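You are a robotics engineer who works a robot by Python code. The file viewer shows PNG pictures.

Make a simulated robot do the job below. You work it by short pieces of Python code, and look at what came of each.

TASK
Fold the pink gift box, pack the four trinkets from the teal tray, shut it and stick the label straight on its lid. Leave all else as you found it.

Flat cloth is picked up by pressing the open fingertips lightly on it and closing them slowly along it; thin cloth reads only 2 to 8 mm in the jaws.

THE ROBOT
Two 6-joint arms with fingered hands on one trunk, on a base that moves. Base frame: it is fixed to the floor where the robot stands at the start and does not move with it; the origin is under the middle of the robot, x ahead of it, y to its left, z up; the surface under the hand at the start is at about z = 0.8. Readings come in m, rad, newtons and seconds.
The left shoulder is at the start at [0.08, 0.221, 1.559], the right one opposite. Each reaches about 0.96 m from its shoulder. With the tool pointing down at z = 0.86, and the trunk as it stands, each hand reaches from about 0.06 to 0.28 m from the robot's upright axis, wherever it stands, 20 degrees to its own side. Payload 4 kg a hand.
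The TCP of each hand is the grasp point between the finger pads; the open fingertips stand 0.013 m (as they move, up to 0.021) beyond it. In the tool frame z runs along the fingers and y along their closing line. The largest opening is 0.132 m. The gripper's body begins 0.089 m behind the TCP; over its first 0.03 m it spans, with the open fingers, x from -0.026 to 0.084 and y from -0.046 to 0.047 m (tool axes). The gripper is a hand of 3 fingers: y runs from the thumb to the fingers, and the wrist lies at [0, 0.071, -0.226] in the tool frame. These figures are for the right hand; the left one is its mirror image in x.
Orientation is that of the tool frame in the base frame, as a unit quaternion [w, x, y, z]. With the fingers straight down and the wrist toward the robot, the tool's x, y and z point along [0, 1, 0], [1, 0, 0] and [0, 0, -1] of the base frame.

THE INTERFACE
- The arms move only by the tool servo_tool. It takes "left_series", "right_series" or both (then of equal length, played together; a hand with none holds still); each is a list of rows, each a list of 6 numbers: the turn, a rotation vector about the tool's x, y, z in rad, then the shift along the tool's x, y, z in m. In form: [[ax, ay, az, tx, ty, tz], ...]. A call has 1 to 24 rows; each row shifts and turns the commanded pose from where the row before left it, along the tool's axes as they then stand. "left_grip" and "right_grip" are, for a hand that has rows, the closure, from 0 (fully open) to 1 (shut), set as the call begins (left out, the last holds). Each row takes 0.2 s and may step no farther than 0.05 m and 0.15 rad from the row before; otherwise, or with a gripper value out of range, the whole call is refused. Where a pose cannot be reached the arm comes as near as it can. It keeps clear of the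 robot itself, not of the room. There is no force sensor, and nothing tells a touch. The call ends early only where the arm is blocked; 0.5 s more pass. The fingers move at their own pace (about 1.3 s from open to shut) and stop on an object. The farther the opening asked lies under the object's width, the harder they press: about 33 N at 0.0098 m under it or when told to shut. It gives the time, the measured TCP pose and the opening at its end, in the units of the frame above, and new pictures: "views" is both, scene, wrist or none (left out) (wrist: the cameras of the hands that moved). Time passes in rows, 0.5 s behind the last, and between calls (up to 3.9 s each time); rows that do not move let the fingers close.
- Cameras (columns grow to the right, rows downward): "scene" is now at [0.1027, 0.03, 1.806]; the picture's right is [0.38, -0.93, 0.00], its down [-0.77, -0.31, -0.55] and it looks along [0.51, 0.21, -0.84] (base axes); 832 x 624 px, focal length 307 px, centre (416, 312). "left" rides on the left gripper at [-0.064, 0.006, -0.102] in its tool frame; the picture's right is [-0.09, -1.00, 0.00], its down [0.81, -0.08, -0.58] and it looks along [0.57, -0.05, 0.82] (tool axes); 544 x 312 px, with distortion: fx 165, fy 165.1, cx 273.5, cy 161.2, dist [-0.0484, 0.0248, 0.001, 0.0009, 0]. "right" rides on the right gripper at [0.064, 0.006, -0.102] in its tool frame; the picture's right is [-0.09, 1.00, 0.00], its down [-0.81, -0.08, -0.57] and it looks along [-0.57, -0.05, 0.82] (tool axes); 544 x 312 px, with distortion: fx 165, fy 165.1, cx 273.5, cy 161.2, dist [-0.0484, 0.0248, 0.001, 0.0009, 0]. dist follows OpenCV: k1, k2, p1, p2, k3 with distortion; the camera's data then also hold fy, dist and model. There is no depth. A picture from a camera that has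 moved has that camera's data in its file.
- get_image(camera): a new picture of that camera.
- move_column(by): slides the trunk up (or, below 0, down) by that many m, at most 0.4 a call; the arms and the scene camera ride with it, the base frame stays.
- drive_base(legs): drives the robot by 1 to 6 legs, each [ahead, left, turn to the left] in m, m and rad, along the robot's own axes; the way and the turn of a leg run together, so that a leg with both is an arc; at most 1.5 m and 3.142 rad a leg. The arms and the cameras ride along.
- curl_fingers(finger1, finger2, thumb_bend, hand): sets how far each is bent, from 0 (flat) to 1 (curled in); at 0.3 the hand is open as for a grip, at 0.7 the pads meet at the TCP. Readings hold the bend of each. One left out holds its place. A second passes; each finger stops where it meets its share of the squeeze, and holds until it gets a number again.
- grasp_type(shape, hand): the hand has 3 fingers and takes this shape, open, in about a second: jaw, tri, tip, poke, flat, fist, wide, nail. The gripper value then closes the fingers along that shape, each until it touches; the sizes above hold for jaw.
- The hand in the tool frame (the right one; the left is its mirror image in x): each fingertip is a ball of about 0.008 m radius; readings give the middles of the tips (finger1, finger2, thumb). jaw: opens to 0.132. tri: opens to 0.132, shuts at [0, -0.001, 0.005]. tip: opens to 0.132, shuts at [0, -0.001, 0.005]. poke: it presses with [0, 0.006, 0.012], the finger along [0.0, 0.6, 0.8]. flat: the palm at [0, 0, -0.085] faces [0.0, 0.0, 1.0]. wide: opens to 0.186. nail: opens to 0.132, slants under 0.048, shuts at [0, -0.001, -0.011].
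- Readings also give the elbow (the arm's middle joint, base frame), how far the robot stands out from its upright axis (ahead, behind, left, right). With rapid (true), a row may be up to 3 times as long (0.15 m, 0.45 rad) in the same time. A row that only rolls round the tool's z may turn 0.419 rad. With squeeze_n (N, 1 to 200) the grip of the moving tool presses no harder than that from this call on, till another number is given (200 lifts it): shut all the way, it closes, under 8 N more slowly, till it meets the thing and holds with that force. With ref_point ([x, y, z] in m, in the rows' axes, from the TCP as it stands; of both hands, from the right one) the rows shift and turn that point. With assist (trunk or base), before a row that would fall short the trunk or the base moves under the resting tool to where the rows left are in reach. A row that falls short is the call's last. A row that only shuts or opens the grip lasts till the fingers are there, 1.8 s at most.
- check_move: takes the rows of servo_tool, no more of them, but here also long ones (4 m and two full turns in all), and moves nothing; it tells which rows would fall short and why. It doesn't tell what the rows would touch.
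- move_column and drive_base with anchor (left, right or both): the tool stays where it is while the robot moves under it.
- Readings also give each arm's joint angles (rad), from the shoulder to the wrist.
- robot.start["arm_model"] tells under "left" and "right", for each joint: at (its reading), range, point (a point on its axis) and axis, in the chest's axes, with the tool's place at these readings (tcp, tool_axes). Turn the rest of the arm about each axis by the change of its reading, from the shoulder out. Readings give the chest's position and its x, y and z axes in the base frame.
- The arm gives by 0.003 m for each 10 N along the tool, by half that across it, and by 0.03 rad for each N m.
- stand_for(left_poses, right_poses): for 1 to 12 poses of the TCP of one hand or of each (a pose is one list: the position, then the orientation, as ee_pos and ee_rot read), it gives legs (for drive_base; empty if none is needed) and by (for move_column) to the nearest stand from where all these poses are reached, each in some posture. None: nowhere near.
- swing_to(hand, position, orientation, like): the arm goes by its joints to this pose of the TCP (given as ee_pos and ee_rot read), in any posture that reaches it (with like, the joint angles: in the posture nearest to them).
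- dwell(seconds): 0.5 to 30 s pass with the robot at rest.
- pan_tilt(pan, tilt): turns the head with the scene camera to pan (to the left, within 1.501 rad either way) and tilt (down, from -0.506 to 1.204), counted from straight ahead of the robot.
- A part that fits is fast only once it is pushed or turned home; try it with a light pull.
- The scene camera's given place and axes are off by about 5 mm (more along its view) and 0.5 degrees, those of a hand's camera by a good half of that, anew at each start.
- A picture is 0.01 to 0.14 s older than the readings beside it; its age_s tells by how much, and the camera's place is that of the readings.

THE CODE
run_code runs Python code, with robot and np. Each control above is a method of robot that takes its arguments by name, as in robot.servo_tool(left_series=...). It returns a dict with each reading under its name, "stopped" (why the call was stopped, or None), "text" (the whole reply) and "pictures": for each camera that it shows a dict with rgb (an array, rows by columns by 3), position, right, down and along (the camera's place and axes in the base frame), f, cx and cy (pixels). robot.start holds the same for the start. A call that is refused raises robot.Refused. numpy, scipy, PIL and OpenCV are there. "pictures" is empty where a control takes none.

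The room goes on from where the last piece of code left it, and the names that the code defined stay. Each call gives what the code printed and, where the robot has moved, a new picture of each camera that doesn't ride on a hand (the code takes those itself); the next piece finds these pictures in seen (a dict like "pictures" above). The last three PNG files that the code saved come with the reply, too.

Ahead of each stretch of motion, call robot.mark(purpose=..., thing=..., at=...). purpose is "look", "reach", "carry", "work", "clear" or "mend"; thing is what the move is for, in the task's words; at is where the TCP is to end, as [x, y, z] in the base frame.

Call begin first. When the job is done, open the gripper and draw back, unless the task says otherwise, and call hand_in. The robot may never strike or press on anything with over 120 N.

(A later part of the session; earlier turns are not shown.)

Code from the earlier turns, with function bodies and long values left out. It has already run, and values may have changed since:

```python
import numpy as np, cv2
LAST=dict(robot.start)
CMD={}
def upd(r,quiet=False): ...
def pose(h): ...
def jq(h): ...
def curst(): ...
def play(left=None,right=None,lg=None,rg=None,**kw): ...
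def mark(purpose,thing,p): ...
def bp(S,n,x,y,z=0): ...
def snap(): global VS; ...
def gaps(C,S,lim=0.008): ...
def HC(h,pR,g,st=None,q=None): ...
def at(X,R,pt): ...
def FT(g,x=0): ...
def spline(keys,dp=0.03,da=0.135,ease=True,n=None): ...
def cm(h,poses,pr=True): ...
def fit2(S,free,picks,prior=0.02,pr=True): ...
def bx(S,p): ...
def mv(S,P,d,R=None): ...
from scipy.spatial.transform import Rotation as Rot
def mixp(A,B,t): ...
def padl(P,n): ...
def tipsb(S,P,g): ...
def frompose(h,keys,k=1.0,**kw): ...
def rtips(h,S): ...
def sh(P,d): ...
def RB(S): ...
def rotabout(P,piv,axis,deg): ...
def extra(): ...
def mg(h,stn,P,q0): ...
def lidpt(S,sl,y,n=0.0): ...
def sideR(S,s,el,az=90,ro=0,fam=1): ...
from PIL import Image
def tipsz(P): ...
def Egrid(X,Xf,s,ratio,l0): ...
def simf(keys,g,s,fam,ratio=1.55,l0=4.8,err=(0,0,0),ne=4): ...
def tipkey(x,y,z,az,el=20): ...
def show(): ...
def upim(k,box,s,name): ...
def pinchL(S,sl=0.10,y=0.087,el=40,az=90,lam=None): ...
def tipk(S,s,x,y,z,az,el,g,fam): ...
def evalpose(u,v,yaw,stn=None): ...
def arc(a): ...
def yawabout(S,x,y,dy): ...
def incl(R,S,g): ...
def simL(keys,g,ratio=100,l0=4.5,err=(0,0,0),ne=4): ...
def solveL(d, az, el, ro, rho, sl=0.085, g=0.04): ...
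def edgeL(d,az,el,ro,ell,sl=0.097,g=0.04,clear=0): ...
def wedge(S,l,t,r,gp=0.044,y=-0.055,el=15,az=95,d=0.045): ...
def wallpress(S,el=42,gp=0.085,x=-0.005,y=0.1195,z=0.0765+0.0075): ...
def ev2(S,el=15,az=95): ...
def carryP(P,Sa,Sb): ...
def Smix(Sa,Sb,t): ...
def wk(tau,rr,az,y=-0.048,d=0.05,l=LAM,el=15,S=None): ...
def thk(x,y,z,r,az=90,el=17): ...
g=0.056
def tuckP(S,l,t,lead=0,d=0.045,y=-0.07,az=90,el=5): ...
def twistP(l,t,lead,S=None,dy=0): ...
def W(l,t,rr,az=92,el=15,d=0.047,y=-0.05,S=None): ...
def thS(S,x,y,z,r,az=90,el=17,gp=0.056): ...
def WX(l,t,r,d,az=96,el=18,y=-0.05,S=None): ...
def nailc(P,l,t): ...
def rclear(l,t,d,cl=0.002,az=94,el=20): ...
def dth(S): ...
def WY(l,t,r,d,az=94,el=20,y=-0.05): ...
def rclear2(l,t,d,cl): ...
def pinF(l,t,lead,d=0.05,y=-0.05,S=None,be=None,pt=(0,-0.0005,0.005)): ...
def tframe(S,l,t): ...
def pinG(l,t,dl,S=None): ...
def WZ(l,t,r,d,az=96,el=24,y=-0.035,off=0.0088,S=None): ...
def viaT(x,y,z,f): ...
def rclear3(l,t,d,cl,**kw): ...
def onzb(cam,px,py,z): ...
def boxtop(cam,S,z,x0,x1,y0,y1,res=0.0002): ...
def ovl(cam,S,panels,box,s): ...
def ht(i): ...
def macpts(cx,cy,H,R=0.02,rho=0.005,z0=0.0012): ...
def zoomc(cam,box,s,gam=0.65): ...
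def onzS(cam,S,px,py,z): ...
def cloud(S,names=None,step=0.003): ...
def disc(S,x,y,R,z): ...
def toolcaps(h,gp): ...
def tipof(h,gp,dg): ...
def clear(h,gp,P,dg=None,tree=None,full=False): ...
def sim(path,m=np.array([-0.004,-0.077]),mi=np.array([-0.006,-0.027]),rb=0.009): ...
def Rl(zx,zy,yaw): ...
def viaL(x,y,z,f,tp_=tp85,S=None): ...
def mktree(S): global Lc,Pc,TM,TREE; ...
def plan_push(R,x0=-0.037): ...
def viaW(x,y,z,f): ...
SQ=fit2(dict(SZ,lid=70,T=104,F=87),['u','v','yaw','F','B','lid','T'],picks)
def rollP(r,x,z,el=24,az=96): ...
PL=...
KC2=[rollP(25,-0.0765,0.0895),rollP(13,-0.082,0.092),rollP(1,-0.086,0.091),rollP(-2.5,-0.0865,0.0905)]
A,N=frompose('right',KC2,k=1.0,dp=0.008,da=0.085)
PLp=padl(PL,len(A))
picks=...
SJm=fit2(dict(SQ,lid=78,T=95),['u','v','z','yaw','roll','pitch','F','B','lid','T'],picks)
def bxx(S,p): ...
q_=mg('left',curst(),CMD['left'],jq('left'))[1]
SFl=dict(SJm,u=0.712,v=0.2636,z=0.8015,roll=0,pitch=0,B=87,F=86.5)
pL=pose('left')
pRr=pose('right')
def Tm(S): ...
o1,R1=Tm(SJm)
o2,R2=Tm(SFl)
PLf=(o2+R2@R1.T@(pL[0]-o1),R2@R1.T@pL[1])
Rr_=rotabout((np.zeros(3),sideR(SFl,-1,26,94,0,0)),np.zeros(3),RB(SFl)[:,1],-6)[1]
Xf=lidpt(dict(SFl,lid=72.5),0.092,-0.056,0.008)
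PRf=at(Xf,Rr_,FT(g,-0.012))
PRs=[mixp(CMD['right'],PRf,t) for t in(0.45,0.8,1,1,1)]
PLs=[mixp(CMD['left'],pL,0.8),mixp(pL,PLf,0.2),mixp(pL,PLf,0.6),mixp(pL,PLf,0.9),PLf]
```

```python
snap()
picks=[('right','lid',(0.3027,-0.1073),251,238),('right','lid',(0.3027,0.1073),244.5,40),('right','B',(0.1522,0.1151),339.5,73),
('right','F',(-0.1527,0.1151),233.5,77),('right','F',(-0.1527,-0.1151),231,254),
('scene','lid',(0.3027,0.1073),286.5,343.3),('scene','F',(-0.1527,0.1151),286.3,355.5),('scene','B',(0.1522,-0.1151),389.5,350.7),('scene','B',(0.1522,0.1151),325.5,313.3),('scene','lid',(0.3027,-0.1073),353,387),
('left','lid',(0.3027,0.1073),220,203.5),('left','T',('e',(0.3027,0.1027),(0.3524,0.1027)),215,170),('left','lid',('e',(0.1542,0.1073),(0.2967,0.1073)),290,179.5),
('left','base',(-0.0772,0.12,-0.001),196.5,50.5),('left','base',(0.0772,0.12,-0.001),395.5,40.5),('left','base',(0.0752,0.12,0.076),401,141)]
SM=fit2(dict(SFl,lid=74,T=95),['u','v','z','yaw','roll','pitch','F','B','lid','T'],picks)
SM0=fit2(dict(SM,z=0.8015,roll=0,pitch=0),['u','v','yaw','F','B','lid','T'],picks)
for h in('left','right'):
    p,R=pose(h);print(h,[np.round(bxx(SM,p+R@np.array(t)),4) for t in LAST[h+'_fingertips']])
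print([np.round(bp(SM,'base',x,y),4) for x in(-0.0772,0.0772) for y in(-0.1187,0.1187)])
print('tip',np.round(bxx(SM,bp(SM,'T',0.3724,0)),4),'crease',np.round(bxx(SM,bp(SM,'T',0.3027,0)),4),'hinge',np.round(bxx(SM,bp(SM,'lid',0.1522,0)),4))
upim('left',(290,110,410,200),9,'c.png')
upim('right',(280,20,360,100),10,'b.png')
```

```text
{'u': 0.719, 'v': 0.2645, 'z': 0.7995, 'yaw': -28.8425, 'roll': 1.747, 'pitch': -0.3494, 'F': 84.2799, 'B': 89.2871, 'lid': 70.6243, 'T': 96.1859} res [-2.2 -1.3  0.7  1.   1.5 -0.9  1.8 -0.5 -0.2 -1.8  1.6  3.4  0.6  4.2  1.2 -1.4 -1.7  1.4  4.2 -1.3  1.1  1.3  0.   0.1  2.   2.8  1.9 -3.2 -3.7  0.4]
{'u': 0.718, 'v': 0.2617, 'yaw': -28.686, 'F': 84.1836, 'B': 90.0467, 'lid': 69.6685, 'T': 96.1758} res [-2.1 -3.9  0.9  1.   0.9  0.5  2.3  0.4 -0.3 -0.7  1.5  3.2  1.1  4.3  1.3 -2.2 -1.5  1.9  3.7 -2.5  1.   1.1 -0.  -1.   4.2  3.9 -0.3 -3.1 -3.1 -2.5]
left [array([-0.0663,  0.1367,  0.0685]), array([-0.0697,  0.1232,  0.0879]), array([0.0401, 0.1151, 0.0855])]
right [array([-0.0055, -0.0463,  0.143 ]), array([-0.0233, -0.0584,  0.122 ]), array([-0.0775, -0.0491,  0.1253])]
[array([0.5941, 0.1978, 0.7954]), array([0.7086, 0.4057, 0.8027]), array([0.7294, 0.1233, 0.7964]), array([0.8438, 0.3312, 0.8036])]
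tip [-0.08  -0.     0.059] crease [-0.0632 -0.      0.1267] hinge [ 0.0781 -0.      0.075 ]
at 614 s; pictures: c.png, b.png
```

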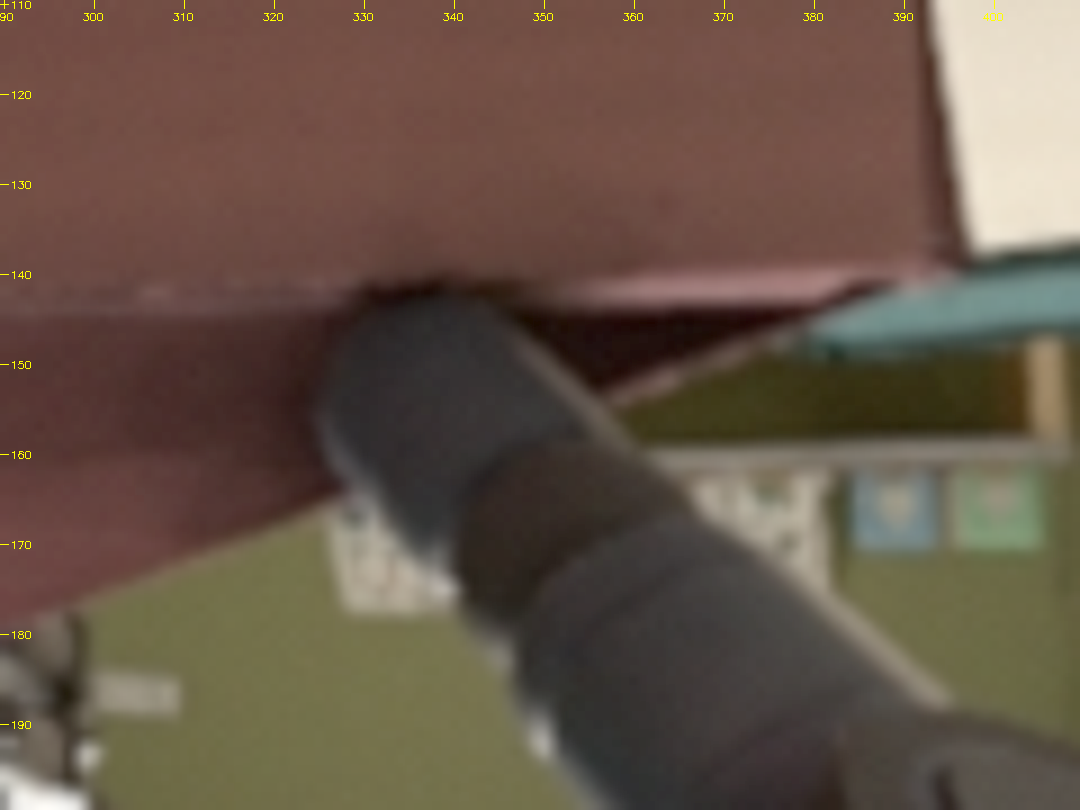

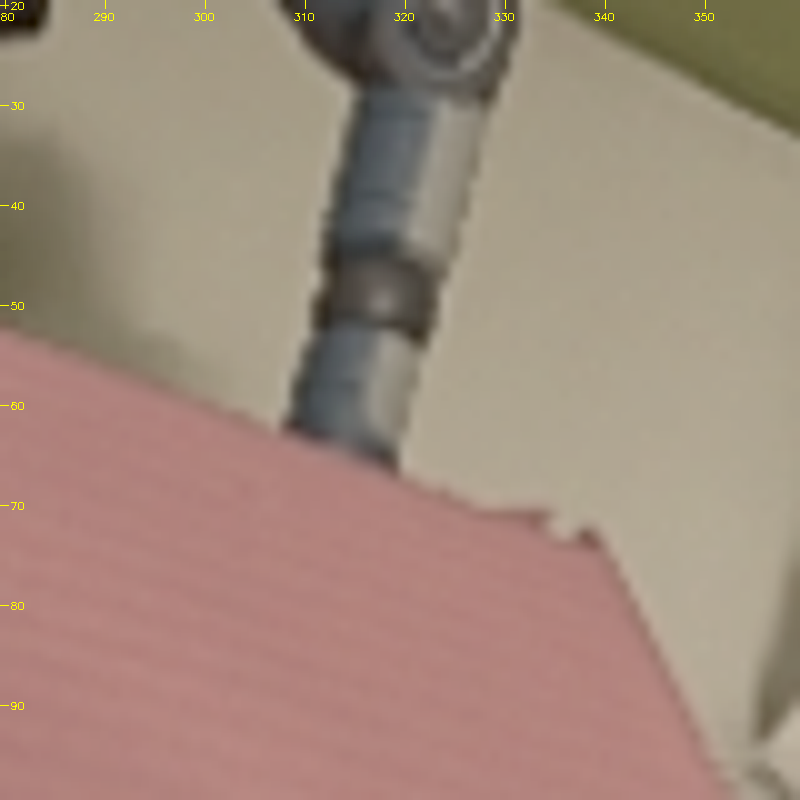

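```python
r_=robot.dwell(seconds=0.5);upd(r_)
for h in('left','right'): print(h,np.round((pose(h)[0]-CMD[h][0])*1000,1),LAST[h+'_fingertips'],LAST[h+'_bend'])
snap()
upim('right',(200,20,380,280),5,'b.png')
upim('left',(150,20,420,220),4,'c.png')
upim('scene',(260,290,440,440),6,'a.png')
```

```text
left [ 0.8 -0.5  1.2] [[-0.012, 0.0509, 0.0047], [0.0124, 0.0511, 0.0059], [0.0005, -0.05, 0.0039]] [0.44, 0.44, 0.46]
right [ 0.1 -1.5  0.3] [[0.0117, 0.0366, 0.005], [-0.0122, 0.0361, 0.005], [0.0, -0.0367, 0.0041]] [0.53, 0.53, 0.53]
at 615 s; pictures: scene, b.png, c.png, a.png
```

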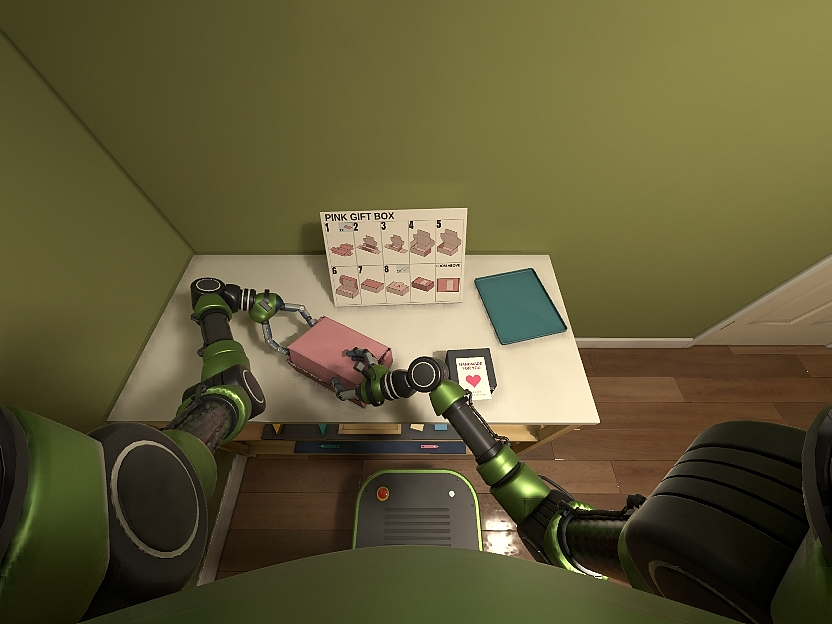

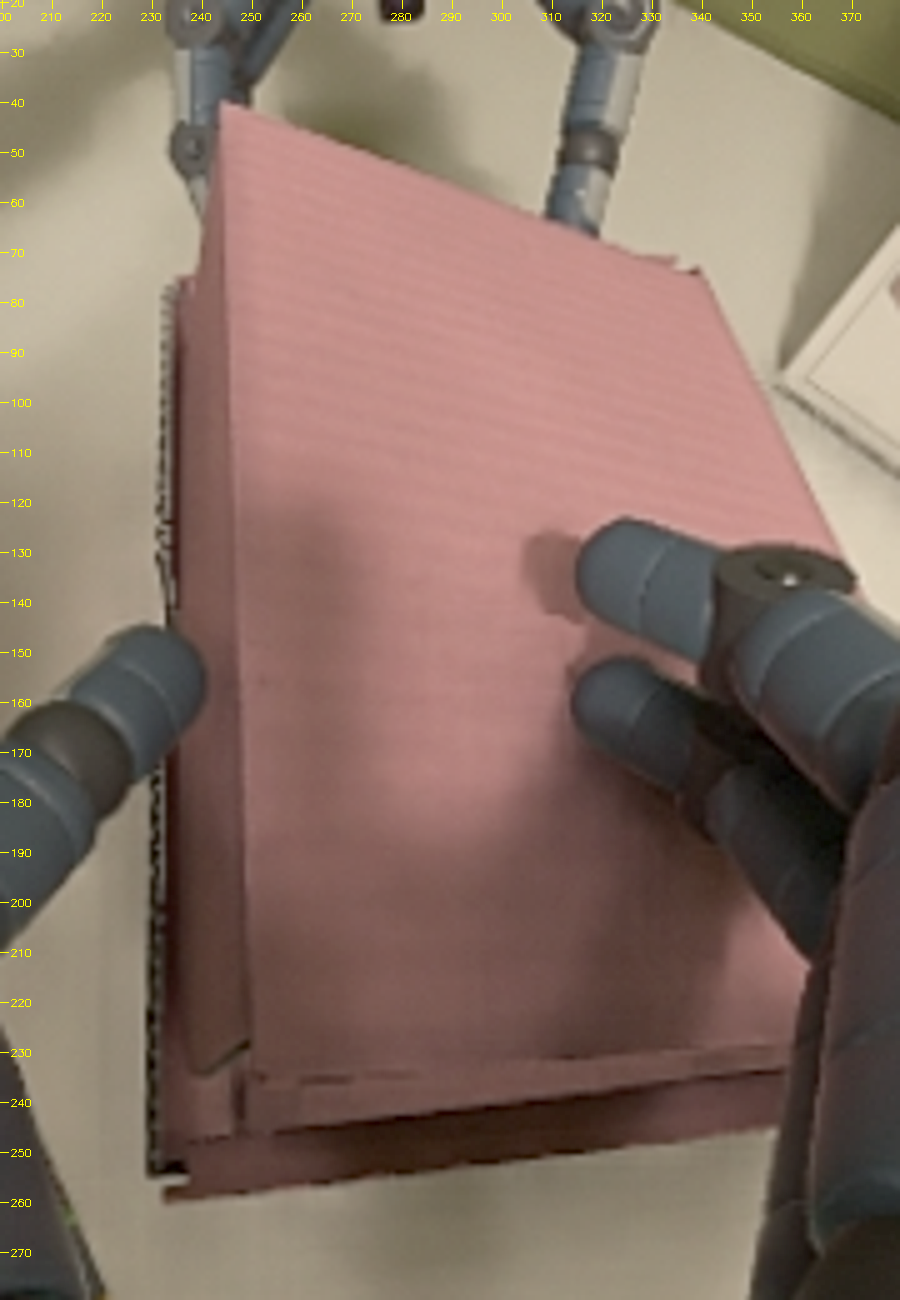

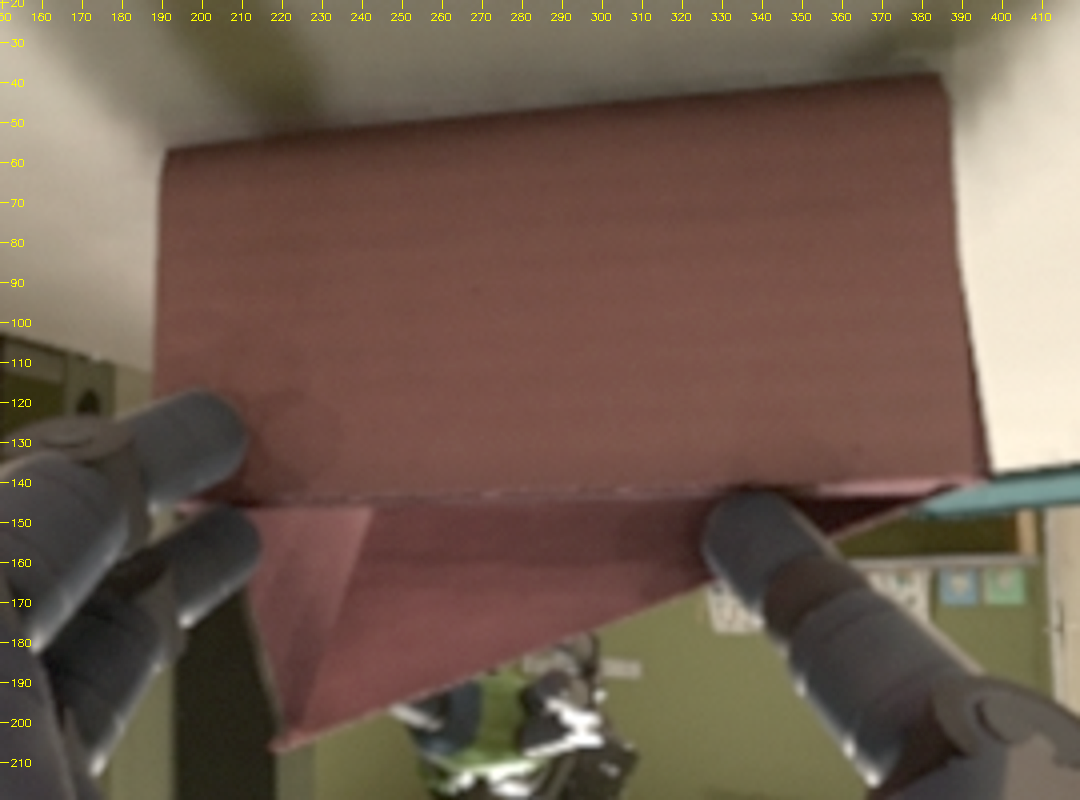

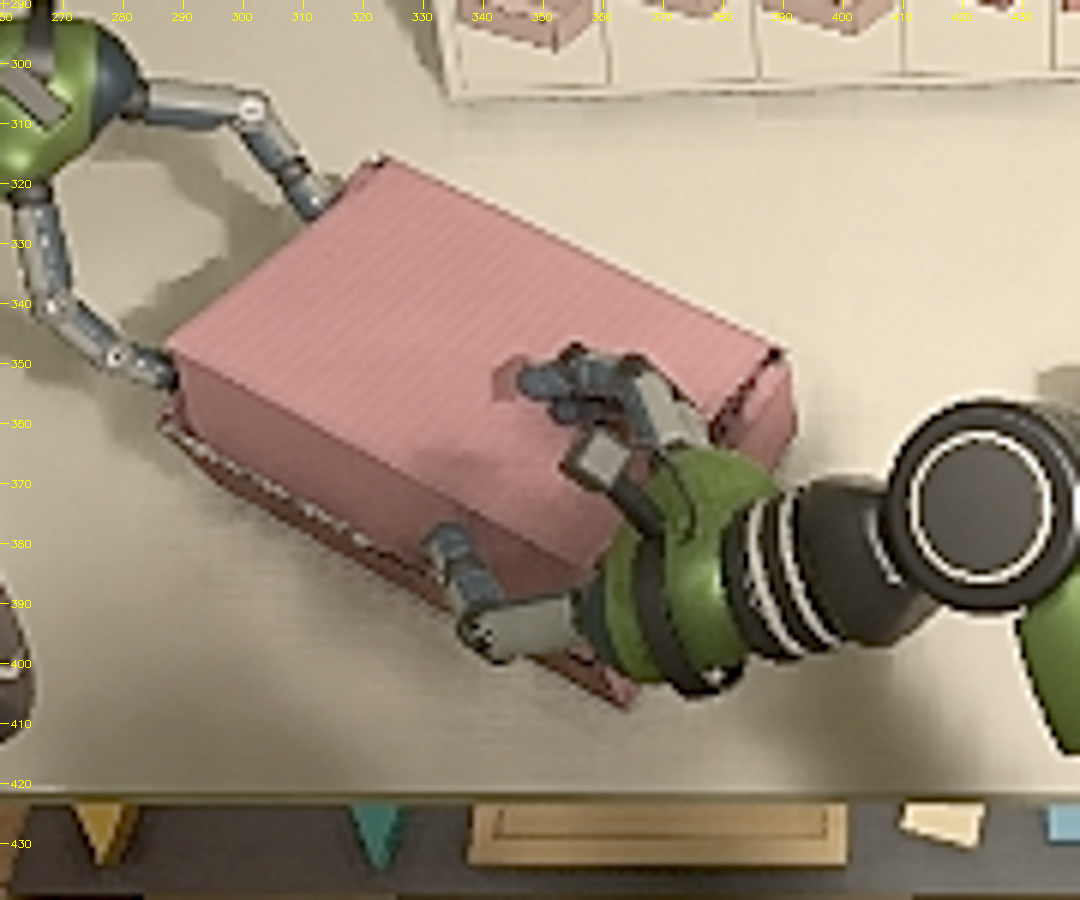

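```python
picks=[('right','lid',(0.3027,-0.1073),250,235.5),('right','lid',(0.3027,0.1073),244,39.7),('right','B',(0.1522,0.1151),339.5,73),
('right','F',(-0.1527,0.1151),233.3,76.5),('right','F',(-0.1527,-0.1151),230.3,254),
('scene','lid',(0.3027,0.1073),286.5,346.5),('scene','F',(-0.1527,0.1151),286,359.5),('scene','B',(0.1522,-0.1151),390,348),('scene','B',(0.1522,0.1151),323,315.3),('scene','lid',(0.3027,-0.1073),357,384),
('left','lid',(0.3027,0.1073),217,207),('left','T',('e',(0.3027,0.1027),(0.3524,0.1027)),213,180),('left','lid',('e',(0.1542,0.1073),(0.2967,0.1073)),290,178),
('left','base',(-0.0772,0.12,-0.001),190.3,56.5),('left','base',(0.0772,0.12,-0.001),385.5,37.3),('left','base',(0.0752,0.12,0.076),393,138.5)]
SM=fit2(dict(SFl,lid=74,T=95),['u','v','z','yaw','roll','pitch','F','B','lid','T'],picks)
SM0=fit2(dict(SM,z=0.8015,roll=0,pitch=0),['u','v','yaw','F','B','lid','T'],picks)
for h in('left','right'):
    p,R=pose(h);print(h,[np.round(bxx(SM0,p+R@np.array(t)),4) for t in LAST[h+'_fingertips']])
print([np.round(bp(SM,'base',x,y),4) for x in(-0.0772,0.0772) for y in(-0.1187,0.1187)])
print('tip',np.round(bxx(SM0,bp(SM0,'T',0.3724,0)),4),'crease',np.round(bxx(SM0,bp(SM0,'T',0.3027,0)),4),'hinge',np.round(bxx(SM0,bp(SM0,'lid',0.1522,0)),4))
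def lidoff(S,t_):
    a=bx(S,bp(S,'lid',0.1522,0));b=bx(S,bp(S,'lid',0.3027,0));e=(b-a)/np.linalg.norm(b-a);return np.round([(t_-a)@e,(t_-a)@np.array([e[2],0,-e[0]])],4)
print('left thumb along/off lid',lidoff(SM0,rtips('left',SM0)[2]),'right f2',lidoff(SM0,rtips('right',SM0)[1]))
```

```text
{'u': 0.7134, 'v': 0.2662, 'z': 0.8019, 'yaw': -27.9703, 'roll': 0.5151, 'pitch': 0.8848, 'F': 86.7, 'B': 87.4479, 'lid': 72.553, 'T': 93.0048} res [-0.3 -0.9 -0.6  0.3 -1.3 -0.1  0.1 -0.7 -0.  -0.6  0.7  0.5  0.2  0.8  0.1  0.5 -0.2  0.3 -0.2  0.4  1.6 -0.5 -0.   0.6  1.5  1.3  1.3 -1.4 -2.4  0.4]
{'u': 0.7136, 'v': 0.2652, 'yaw': -27.8811, 'F': 86.9917, 'B': 86.9886, 'lid': 72.1381, 'T': 93.1784} res [-0.2 -1.7 -0.7  0.3 -1.4 -0.   0.2  1.1  0.2 -0.2  0.6  0.6  0.6  1.4  0.1  0.2 -0.2  0.4 -0.3  0.1  1.4 -0.6  0.   0.5  2.7 -0.9  1.3 -1.  -3.5  0.1]
left [array([-0.0581,  0.1381,  0.0684]), array([-0.0626,  0.1227,  0.0868]), array([0.0388, 0.1141, 0.0872])]
right [array([-0.0027, -0.0491,  0.1363]), array([-0.0016, -0.0596,  0.1149]), array([-0.0748, -0.0503,  0.1184])]
[array([0.5896, 0.1976, 0.802 ]), array([0.7009, 0.4073, 0.8041]), array([0.7259, 0.1252, 0.7996]), array([0.8373, 0.3349, 0.8017])]
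tip [-0.0807  0.      0.0621] crease [-0.0595  0.      0.1285] hinge [0.0811 0.     0.0749]
left thumb along/off lid [ 0.0439 -0.0036] right f2 [0.0916 0.0079]
at 615 s; pictures: none, as the robot has not moved
```

```python
CL=CMD['left']
PL=[mv(SM0,CL,d) for d in([0,0.001,0.0016],[0,0.006,0.0036],[0,0.020,0.010],[0,0.042,0.022],[0,0.056,0.031])]
if cm('left',PL):
    mark('clear','left side wall of the gift box',PL[-1][0])
    play(left=PL)
print(rtips('right',SM0),rtips('left',SM0))
extra()
snap()
upim('right',(200,20,380,280),4,'b.png')
upim('left',(150,20,420,220),4,'c.png')
upim('scene',(260,290,440,440),6,'a.png')
```

```text
CM: every row is in reach
left p [0.7901 0.4301 0.9177] err mm [ 0.8 -1.1  1.4] deg [-0.2  0.2 -0.1] gap 0.0854 q [ 0.61  0.71  0.7   1.06 -1.87  2.27]
right p [0.6526 0.2335 0.9255] err mm [-0.2 -1.5  0.2] deg [-0.4  0.1 -0.1] gap 0.0549 q [-0.64 -0.15  1.84  1.07 -1.2   0.53]
[array([-0.003 , -0.0492,  0.1362]), array([-0.0019, -0.0598,  0.1148]), array([-0.075 , -0.0505,  0.1183])] [array([-0.0578,  0.1936,  0.0995]), array([-0.0623,  0.1782,  0.1179]), array([0.0417, 0.1695, 0.1184])]
['t: 616.5'] None
at 616 s; pictures: scene, b.png, c.png, a.png
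```

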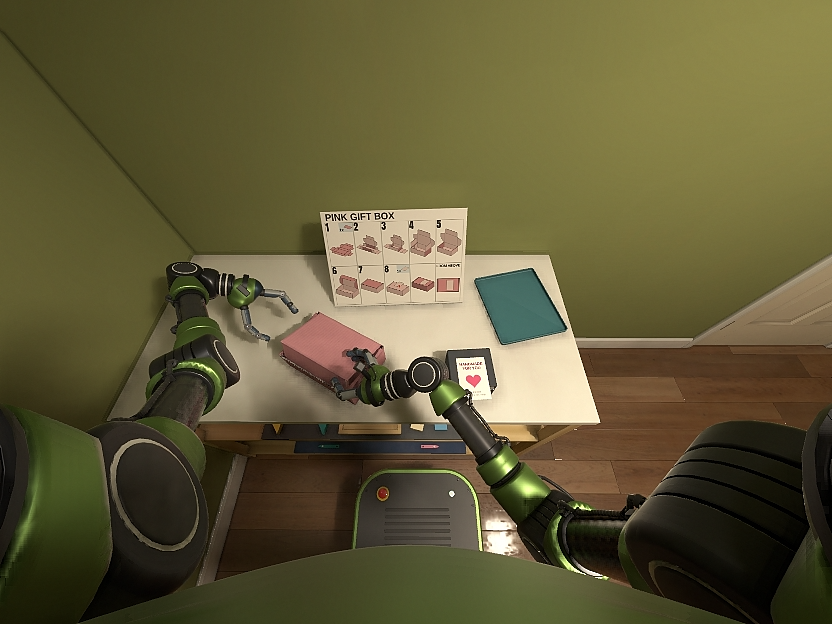

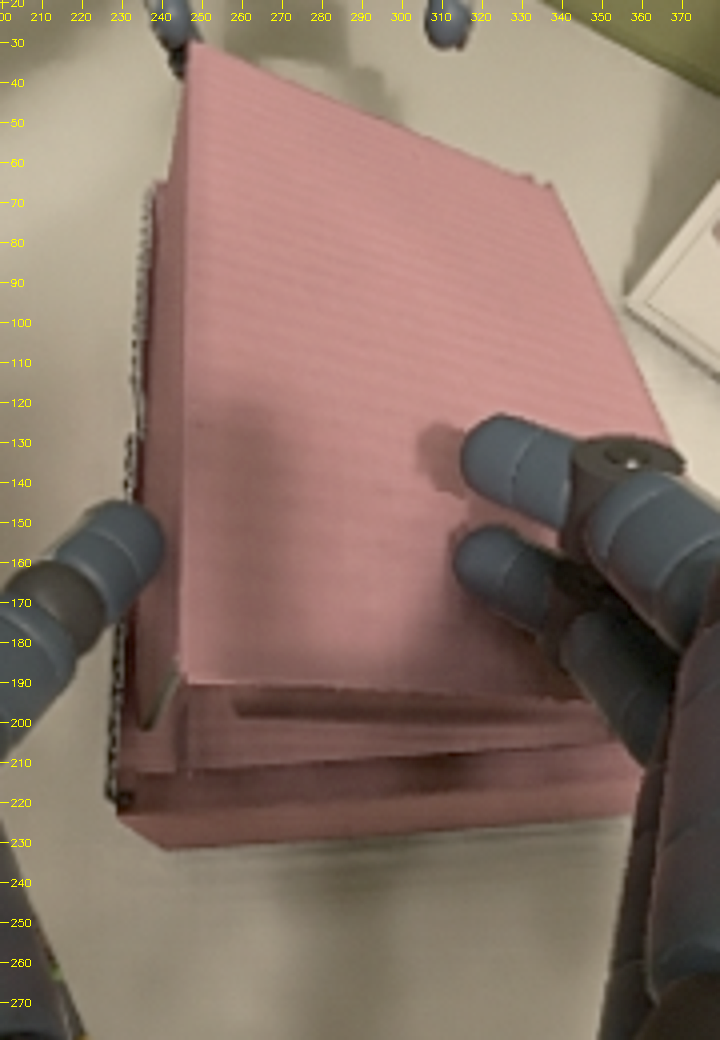

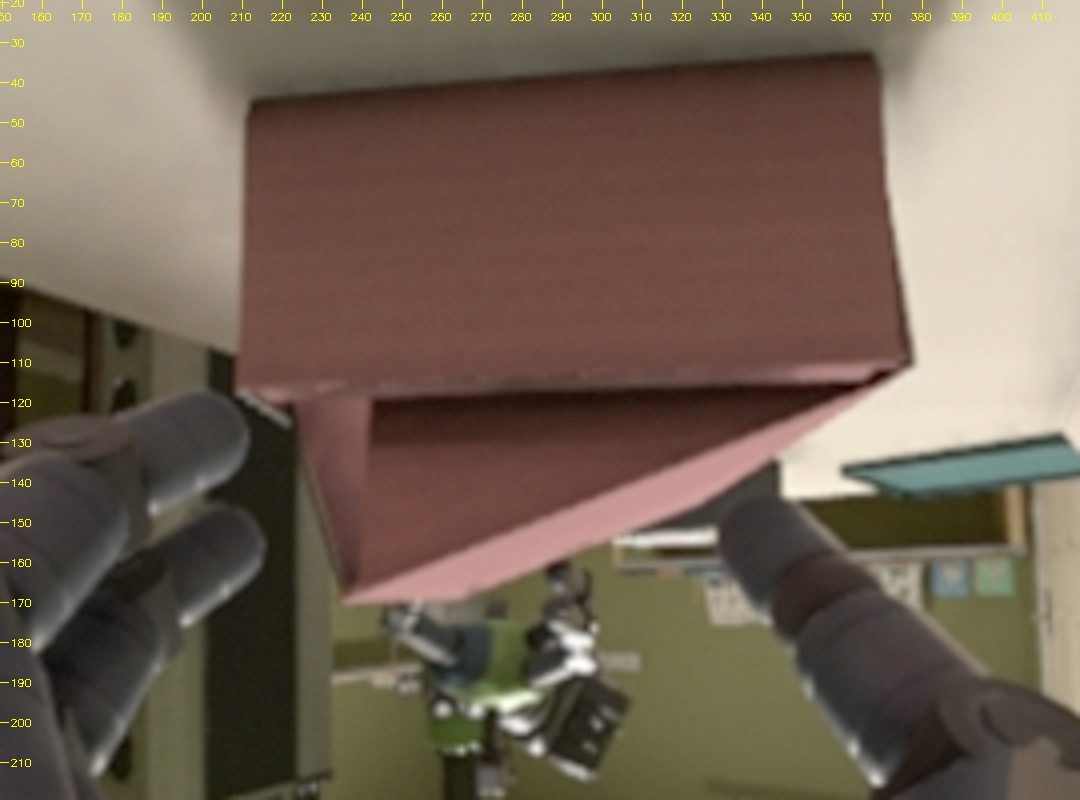

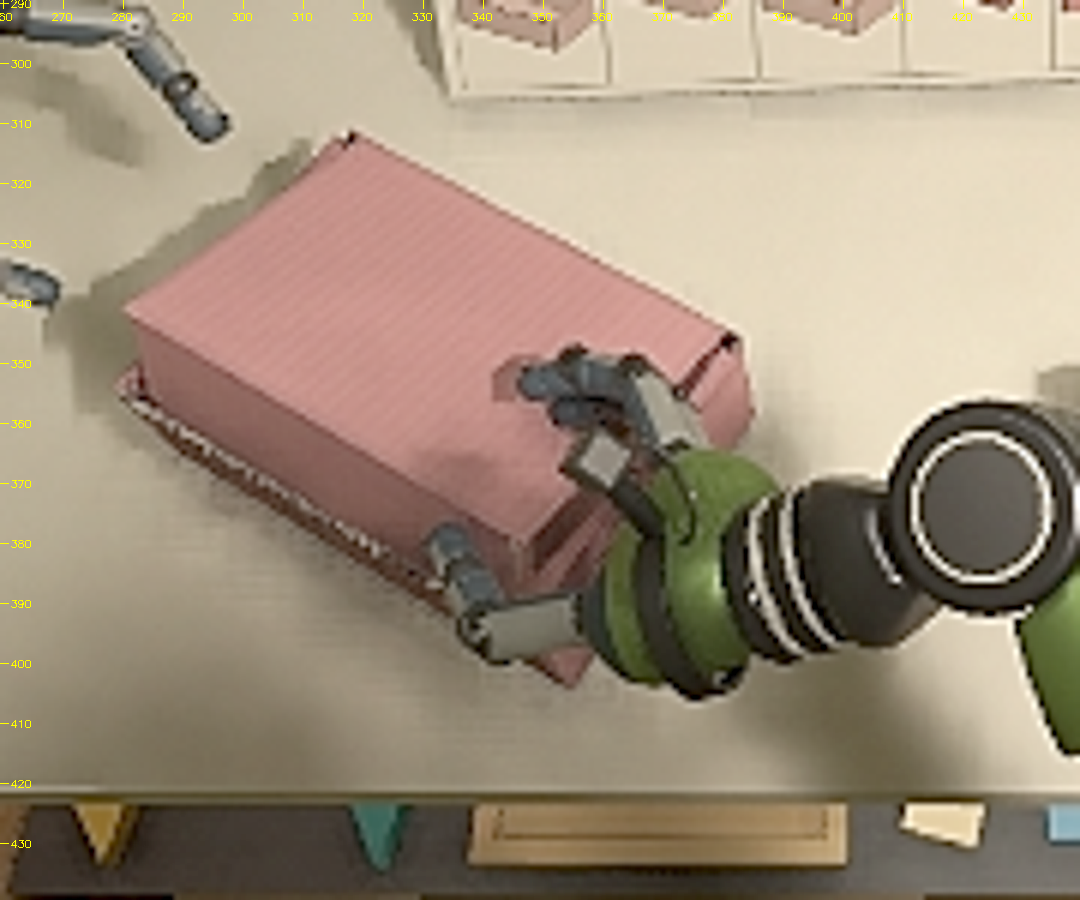

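```python
picks=[('right','lid',(0.3027,-0.1073),244.5,190),('right','lid',(0.3027,0.1073),246.8,29.5),('right','B',(0.1522,0.1151),337,65),
('right','F',(-0.1527,0.1151),237.3,65.5),('right','F',(-0.1527,-0.1151),227,219),
('scene','lid',(0.3027,0.1073),279.7,340.7),('scene','F',(-0.1527,0.1151),278.7,354.3),('scene','B',(0.1522,-0.1151),382.5,345),('scene','B',(0.1522,0.1151),318,311),('scene','lid',(0.3027,-0.1073),346,379),
('left','lid',(0.3027,0.1073),235,169.5),('left','T',('e',(0.3027,0.1027),(0.3524,0.1027)),229,145),('left','lid',('e',(0.1542,0.1073),(0.2967,0.1073)),300,143),
('left','base',(-0.0772,0.12,-0.001),211.5,44.3),('left','base',(0.0772,0.12,-0.001),368,32.3),('left','base',(0.0752,0.12,0.076),375,109.5)]
SN=fit2(dict(SM0,v=0.285,u=0.725),['u','v','yaw','F','B','lid','T'],picks)
print(rtips('right',SN),lidoff(SN,rtips('right',SN)[1]))
print('tip',np.round(bx(SN,bp(SN,'T',0.3724,0)),4),'hinge',np.round(bx(SN,bp(SN,'lid',0.1522,0)),4))
t_=rtips('right',SN)[1];s0=lidoff(SN,t_)[0];y0=t_[1]
def pressP(lam,r,off=0.0075,s=None):
    R=rotabout((np.zeros(3),sideR(SFl,-1,26,94,0,0)),np.zeros(3),RB(SFl)[:,1],-r)[1]
    return at(lidpt(dict(SN,lid=lam),s or s0,y0,off),R,FT(g,-0.012))
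for lam,r in((80,3),(88,0),(94.5,-2)):
    P=pressP(lam,r);print(lam,np.round(tipsb(SN,P,g),4).tolist(),{kk[0]+'-'+kk[1]:round(float(v)*1000,1) for kk,v in gaps(HC('right',P,g),dict(SN,lid=lam,T=178-lam-2),0.008).items()},np.round(bx(SN,bp(dict(SN,lid=lam,T=178-lam-2),'T',0.3724,0)),4))
```

```text
{'u': 0.7258, 'v': 0.286, 'yaw': -29.9766, 'F': 86.7293, 'B': 86.7428, 'lid': 72.2282, 'T': 95.8283} res [ 0.  -1.4  0.7 -0.2  0.6  0.1 -0.2  1.4  0.1  0.3  1.   0.4  1.4  0.9  0.6  0.8  0.2  0.5  1.1  1.  -0.8 -0.1  0.  -0.6  1.6 -1.1  1.7 -1.5 -3.3  0.4]
[array([-0.0014, -0.0734,  0.1362]), array([ 0.0001, -0.0839,  0.1148]), array([-0.0733, -0.0772,  0.1183])] [0.0903 0.0081]
tip [-0.0773  0.      0.0616] hinge [ 0.0815 -0.      0.0749]
80 [[-0.0056, -0.0734, 0.1245], [-0.0047, -0.0839, 0.1029], [-0.0781, -0.0776, 0.1103]] {'f21-lid': 7.6, 'f22-lid': -3.5, 'th2-lid': 4.0, 'th2-T': 1.0} [-0.0738 -0.      0.0403]
88 [[-0.0075, -0.0734, 0.1122], [-0.0078, -0.0839, 0.0906], [-0.0806, -0.0776, 0.1018]] {'f21-lid': 6.0, 'f22-lid': -3.5, 'th2-lid': 7.1, 'th2-T': 6.8} [-0.0772  0.      0.0195]
94.5 [[-0.0079, -0.0734, 0.102], [-0.009, -0.0839, 0.0804], [-0.0814, -0.0775, 0.0942]] {'f21-lid': 4.5, 'f21-tR': 4.3, 'f21-IR': 5.9, 'f21-dR': 7.7, 'f22-lid': -3.5, 'f22-tR': 5.8, 'f22-IR': 7.2} [-0.0778 -0.      0.0025]
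at 616 s; pictures: none, as the robot has not moved
```

```python
A,N=frompose('right',[pressP(78,4),pressP(83,2)],k=1.0,dp=0.006)
mark('work','lid of the gift box (press it shut)',pressP(95,-2)[0])
e0=pose('right')[0]-CMD['right'][0]
if cm('right',A):
    play(right=A)
    e1=pose('right')[0]-CMD['right'][0]-e0;print('load mm',np.round(e1*1000,1),LAST['right_fingertips'])
    if e1[2]<0.005:
        B=[sh(P,-e0) for P in spline([N[-1],pressP(89,0),pressP(95.5,-2)],dp=0.006)]
        play(right=B)
        e1=pose('right')[0]-CMD['right'][0]-e0;print('load mm',np.round(e1*1000,1),LAST['right_fingertips'])
print(rtips('right',SN))
extra()
snap()
upim('right',(180,20,400,280),4,'b.png')
upim('left',(150,20,420,220),4,'c.png')
upim('scene',(260,290,440,440),6,'a.png')
```

```text
CM: every row is in reach
left p [0.7902 0.4299 0.9176] err mm [ 1.  -1.3  1.3] deg [-0.1  0.2 -0. ] gap 0.0854 q [ 0.61  0.71  0.7   1.06 -1.87  2.27]
right p [0.6491 0.2358 0.9129] err mm [ 1.  -1.7  1.6] deg [-0.2 -0.3 -0.4] gap 0.0559 q [-0.64 -0.14  1.79  1.14 -1.18  0.51]
load mm [ 1.1 -0.2  1.3] [[0.0117, 0.0366, 0.005], [-0.0119, 0.037, 0.0047], [0.0, -0.0367, 0.0041]]
left p [0.7898 0.4295 0.918 ] err mm [ 0.6 -1.7  1.7] deg [-0.1  0.2 -0. ] gap 0.0854 q [ 0.61  0.71  0.7   1.06 -1.87  2.27]
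right p [0.6477 0.2363 0.8997] err mm [ 1.4 -2.3  5.4] deg [-0.1 -0.9 -0.5] gap 0.0559 q [-0.63 -0.14  1.73  1.21 -1.18  0.48]
load mm [ 1.6 -0.8  5.1] [[0.0117, 0.0366, 0.005], [-0.0119, 0.037, 0.0047], [0.0, -0.0367, 0.0041]]
[array([-0.0057, -0.0737,  0.1058]), array([-0.0061, -0.0843,  0.0847]), array([-0.0794, -0.077 ,  0.0972])]
['t: 618.9'] None
at 619 s; pictures: scene, b.png, c.png, a.png
```

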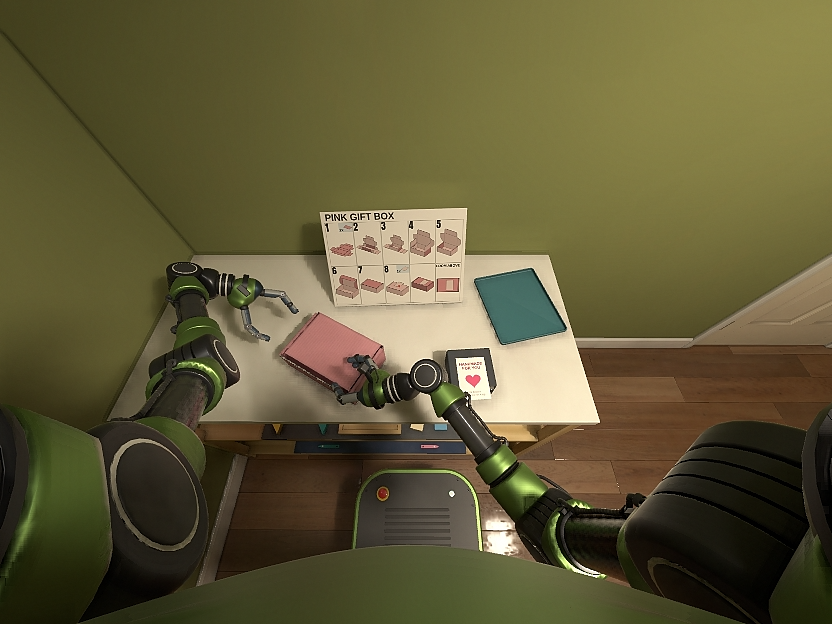

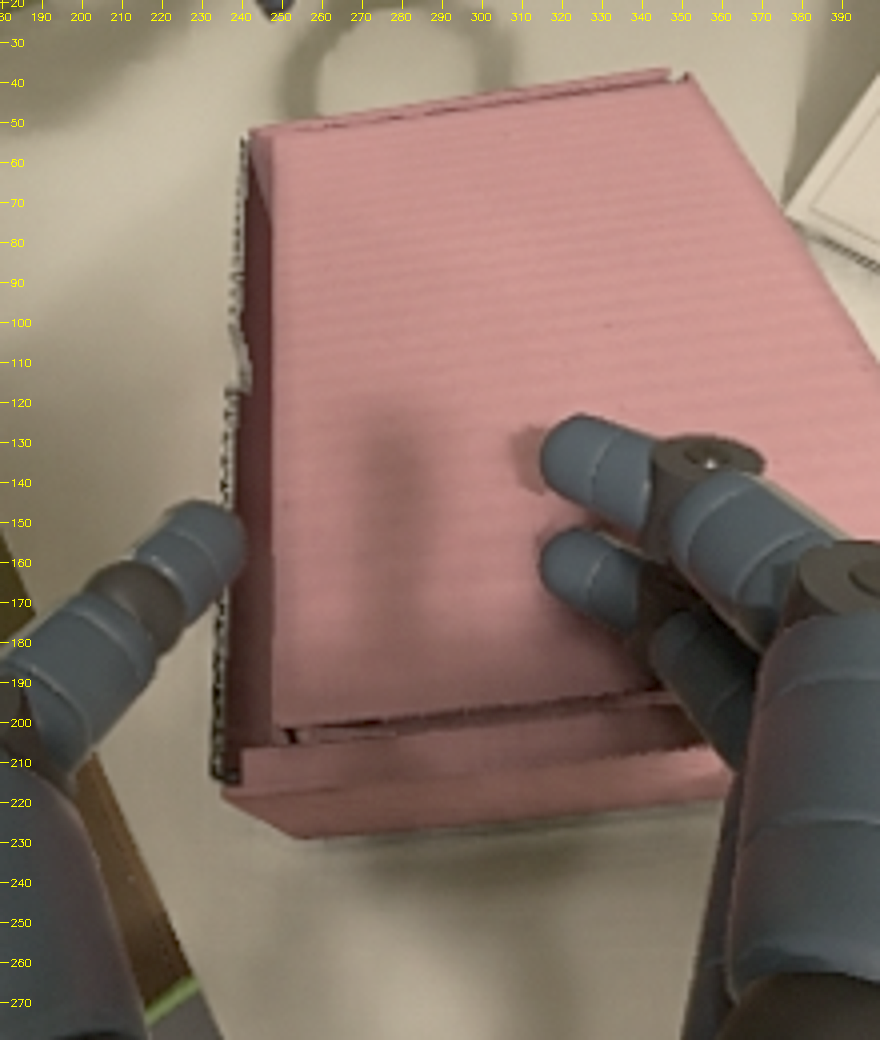

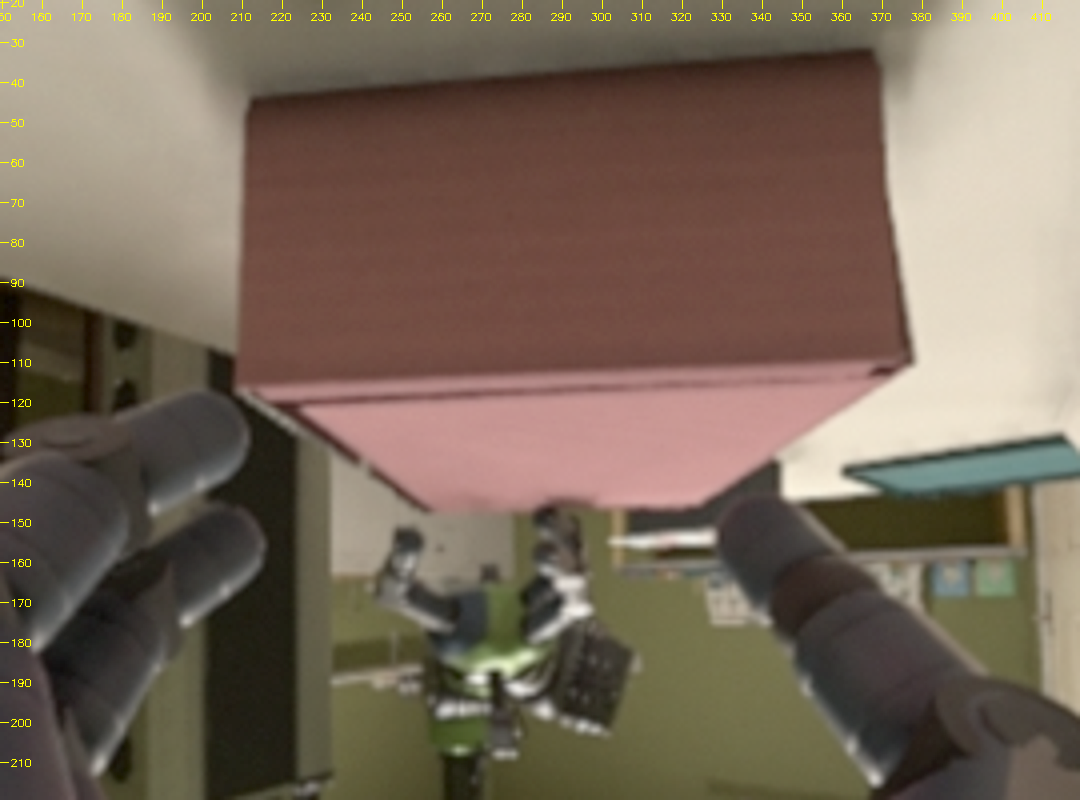

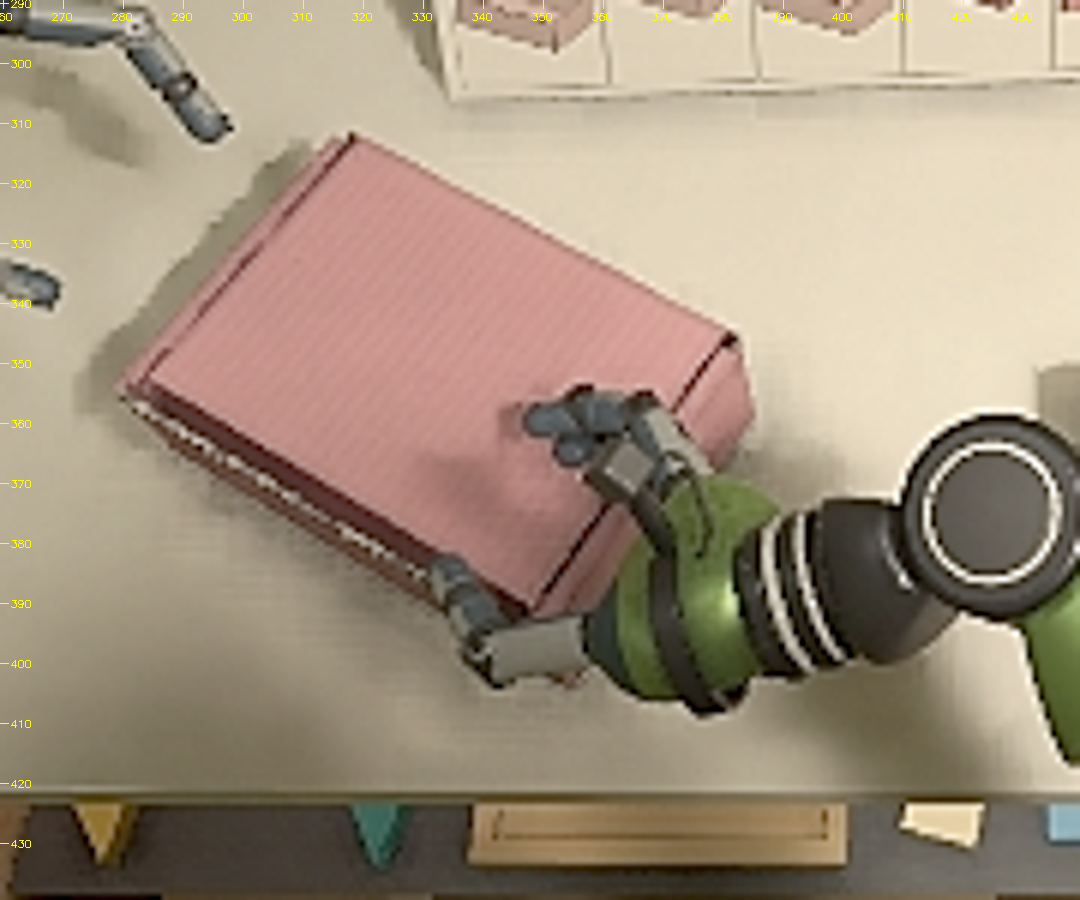

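```python
C=CMD['right']
A=[sh(C,[0,0,0.005]),sh(C,[0,0,0.012]),sh(C,[0,0,0.019])]
mark('clear','lid of the gift box',A[-1][0])
play(right=A)
print(rtips('right',SN))
extra()
snap()
upim('right',(180,20,400,280),4,'b.png')
upim('left',(150,20,420,220),4,'c.png')
upim('scene',(260,290,440,440),6,'a.png')
```

```text
left p [0.7901 0.43   0.9177] err mm [ 0.8 -1.2  1.4] deg [-0.1  0.2 -0. ] gap 0.0854 q [ 0.61  0.71  0.7   1.06 -1.87  2.27]
right p [0.6459 0.2369 0.9139] err mm [-0.4 -1.7  0.6] deg [-0.3 -0.2 -0.3] gap 0.0552 q [-0.63 -0.14  1.78  1.19 -1.2   0.53]
[array([-0.0075, -0.074 ,  0.1196]), array([-0.0089, -0.0842,  0.0993]), array([-0.0812, -0.0776,  0.1117])]
['t: 620.0'] None
at 620 s; pictures: scene, b.png, c.png, a.png
```

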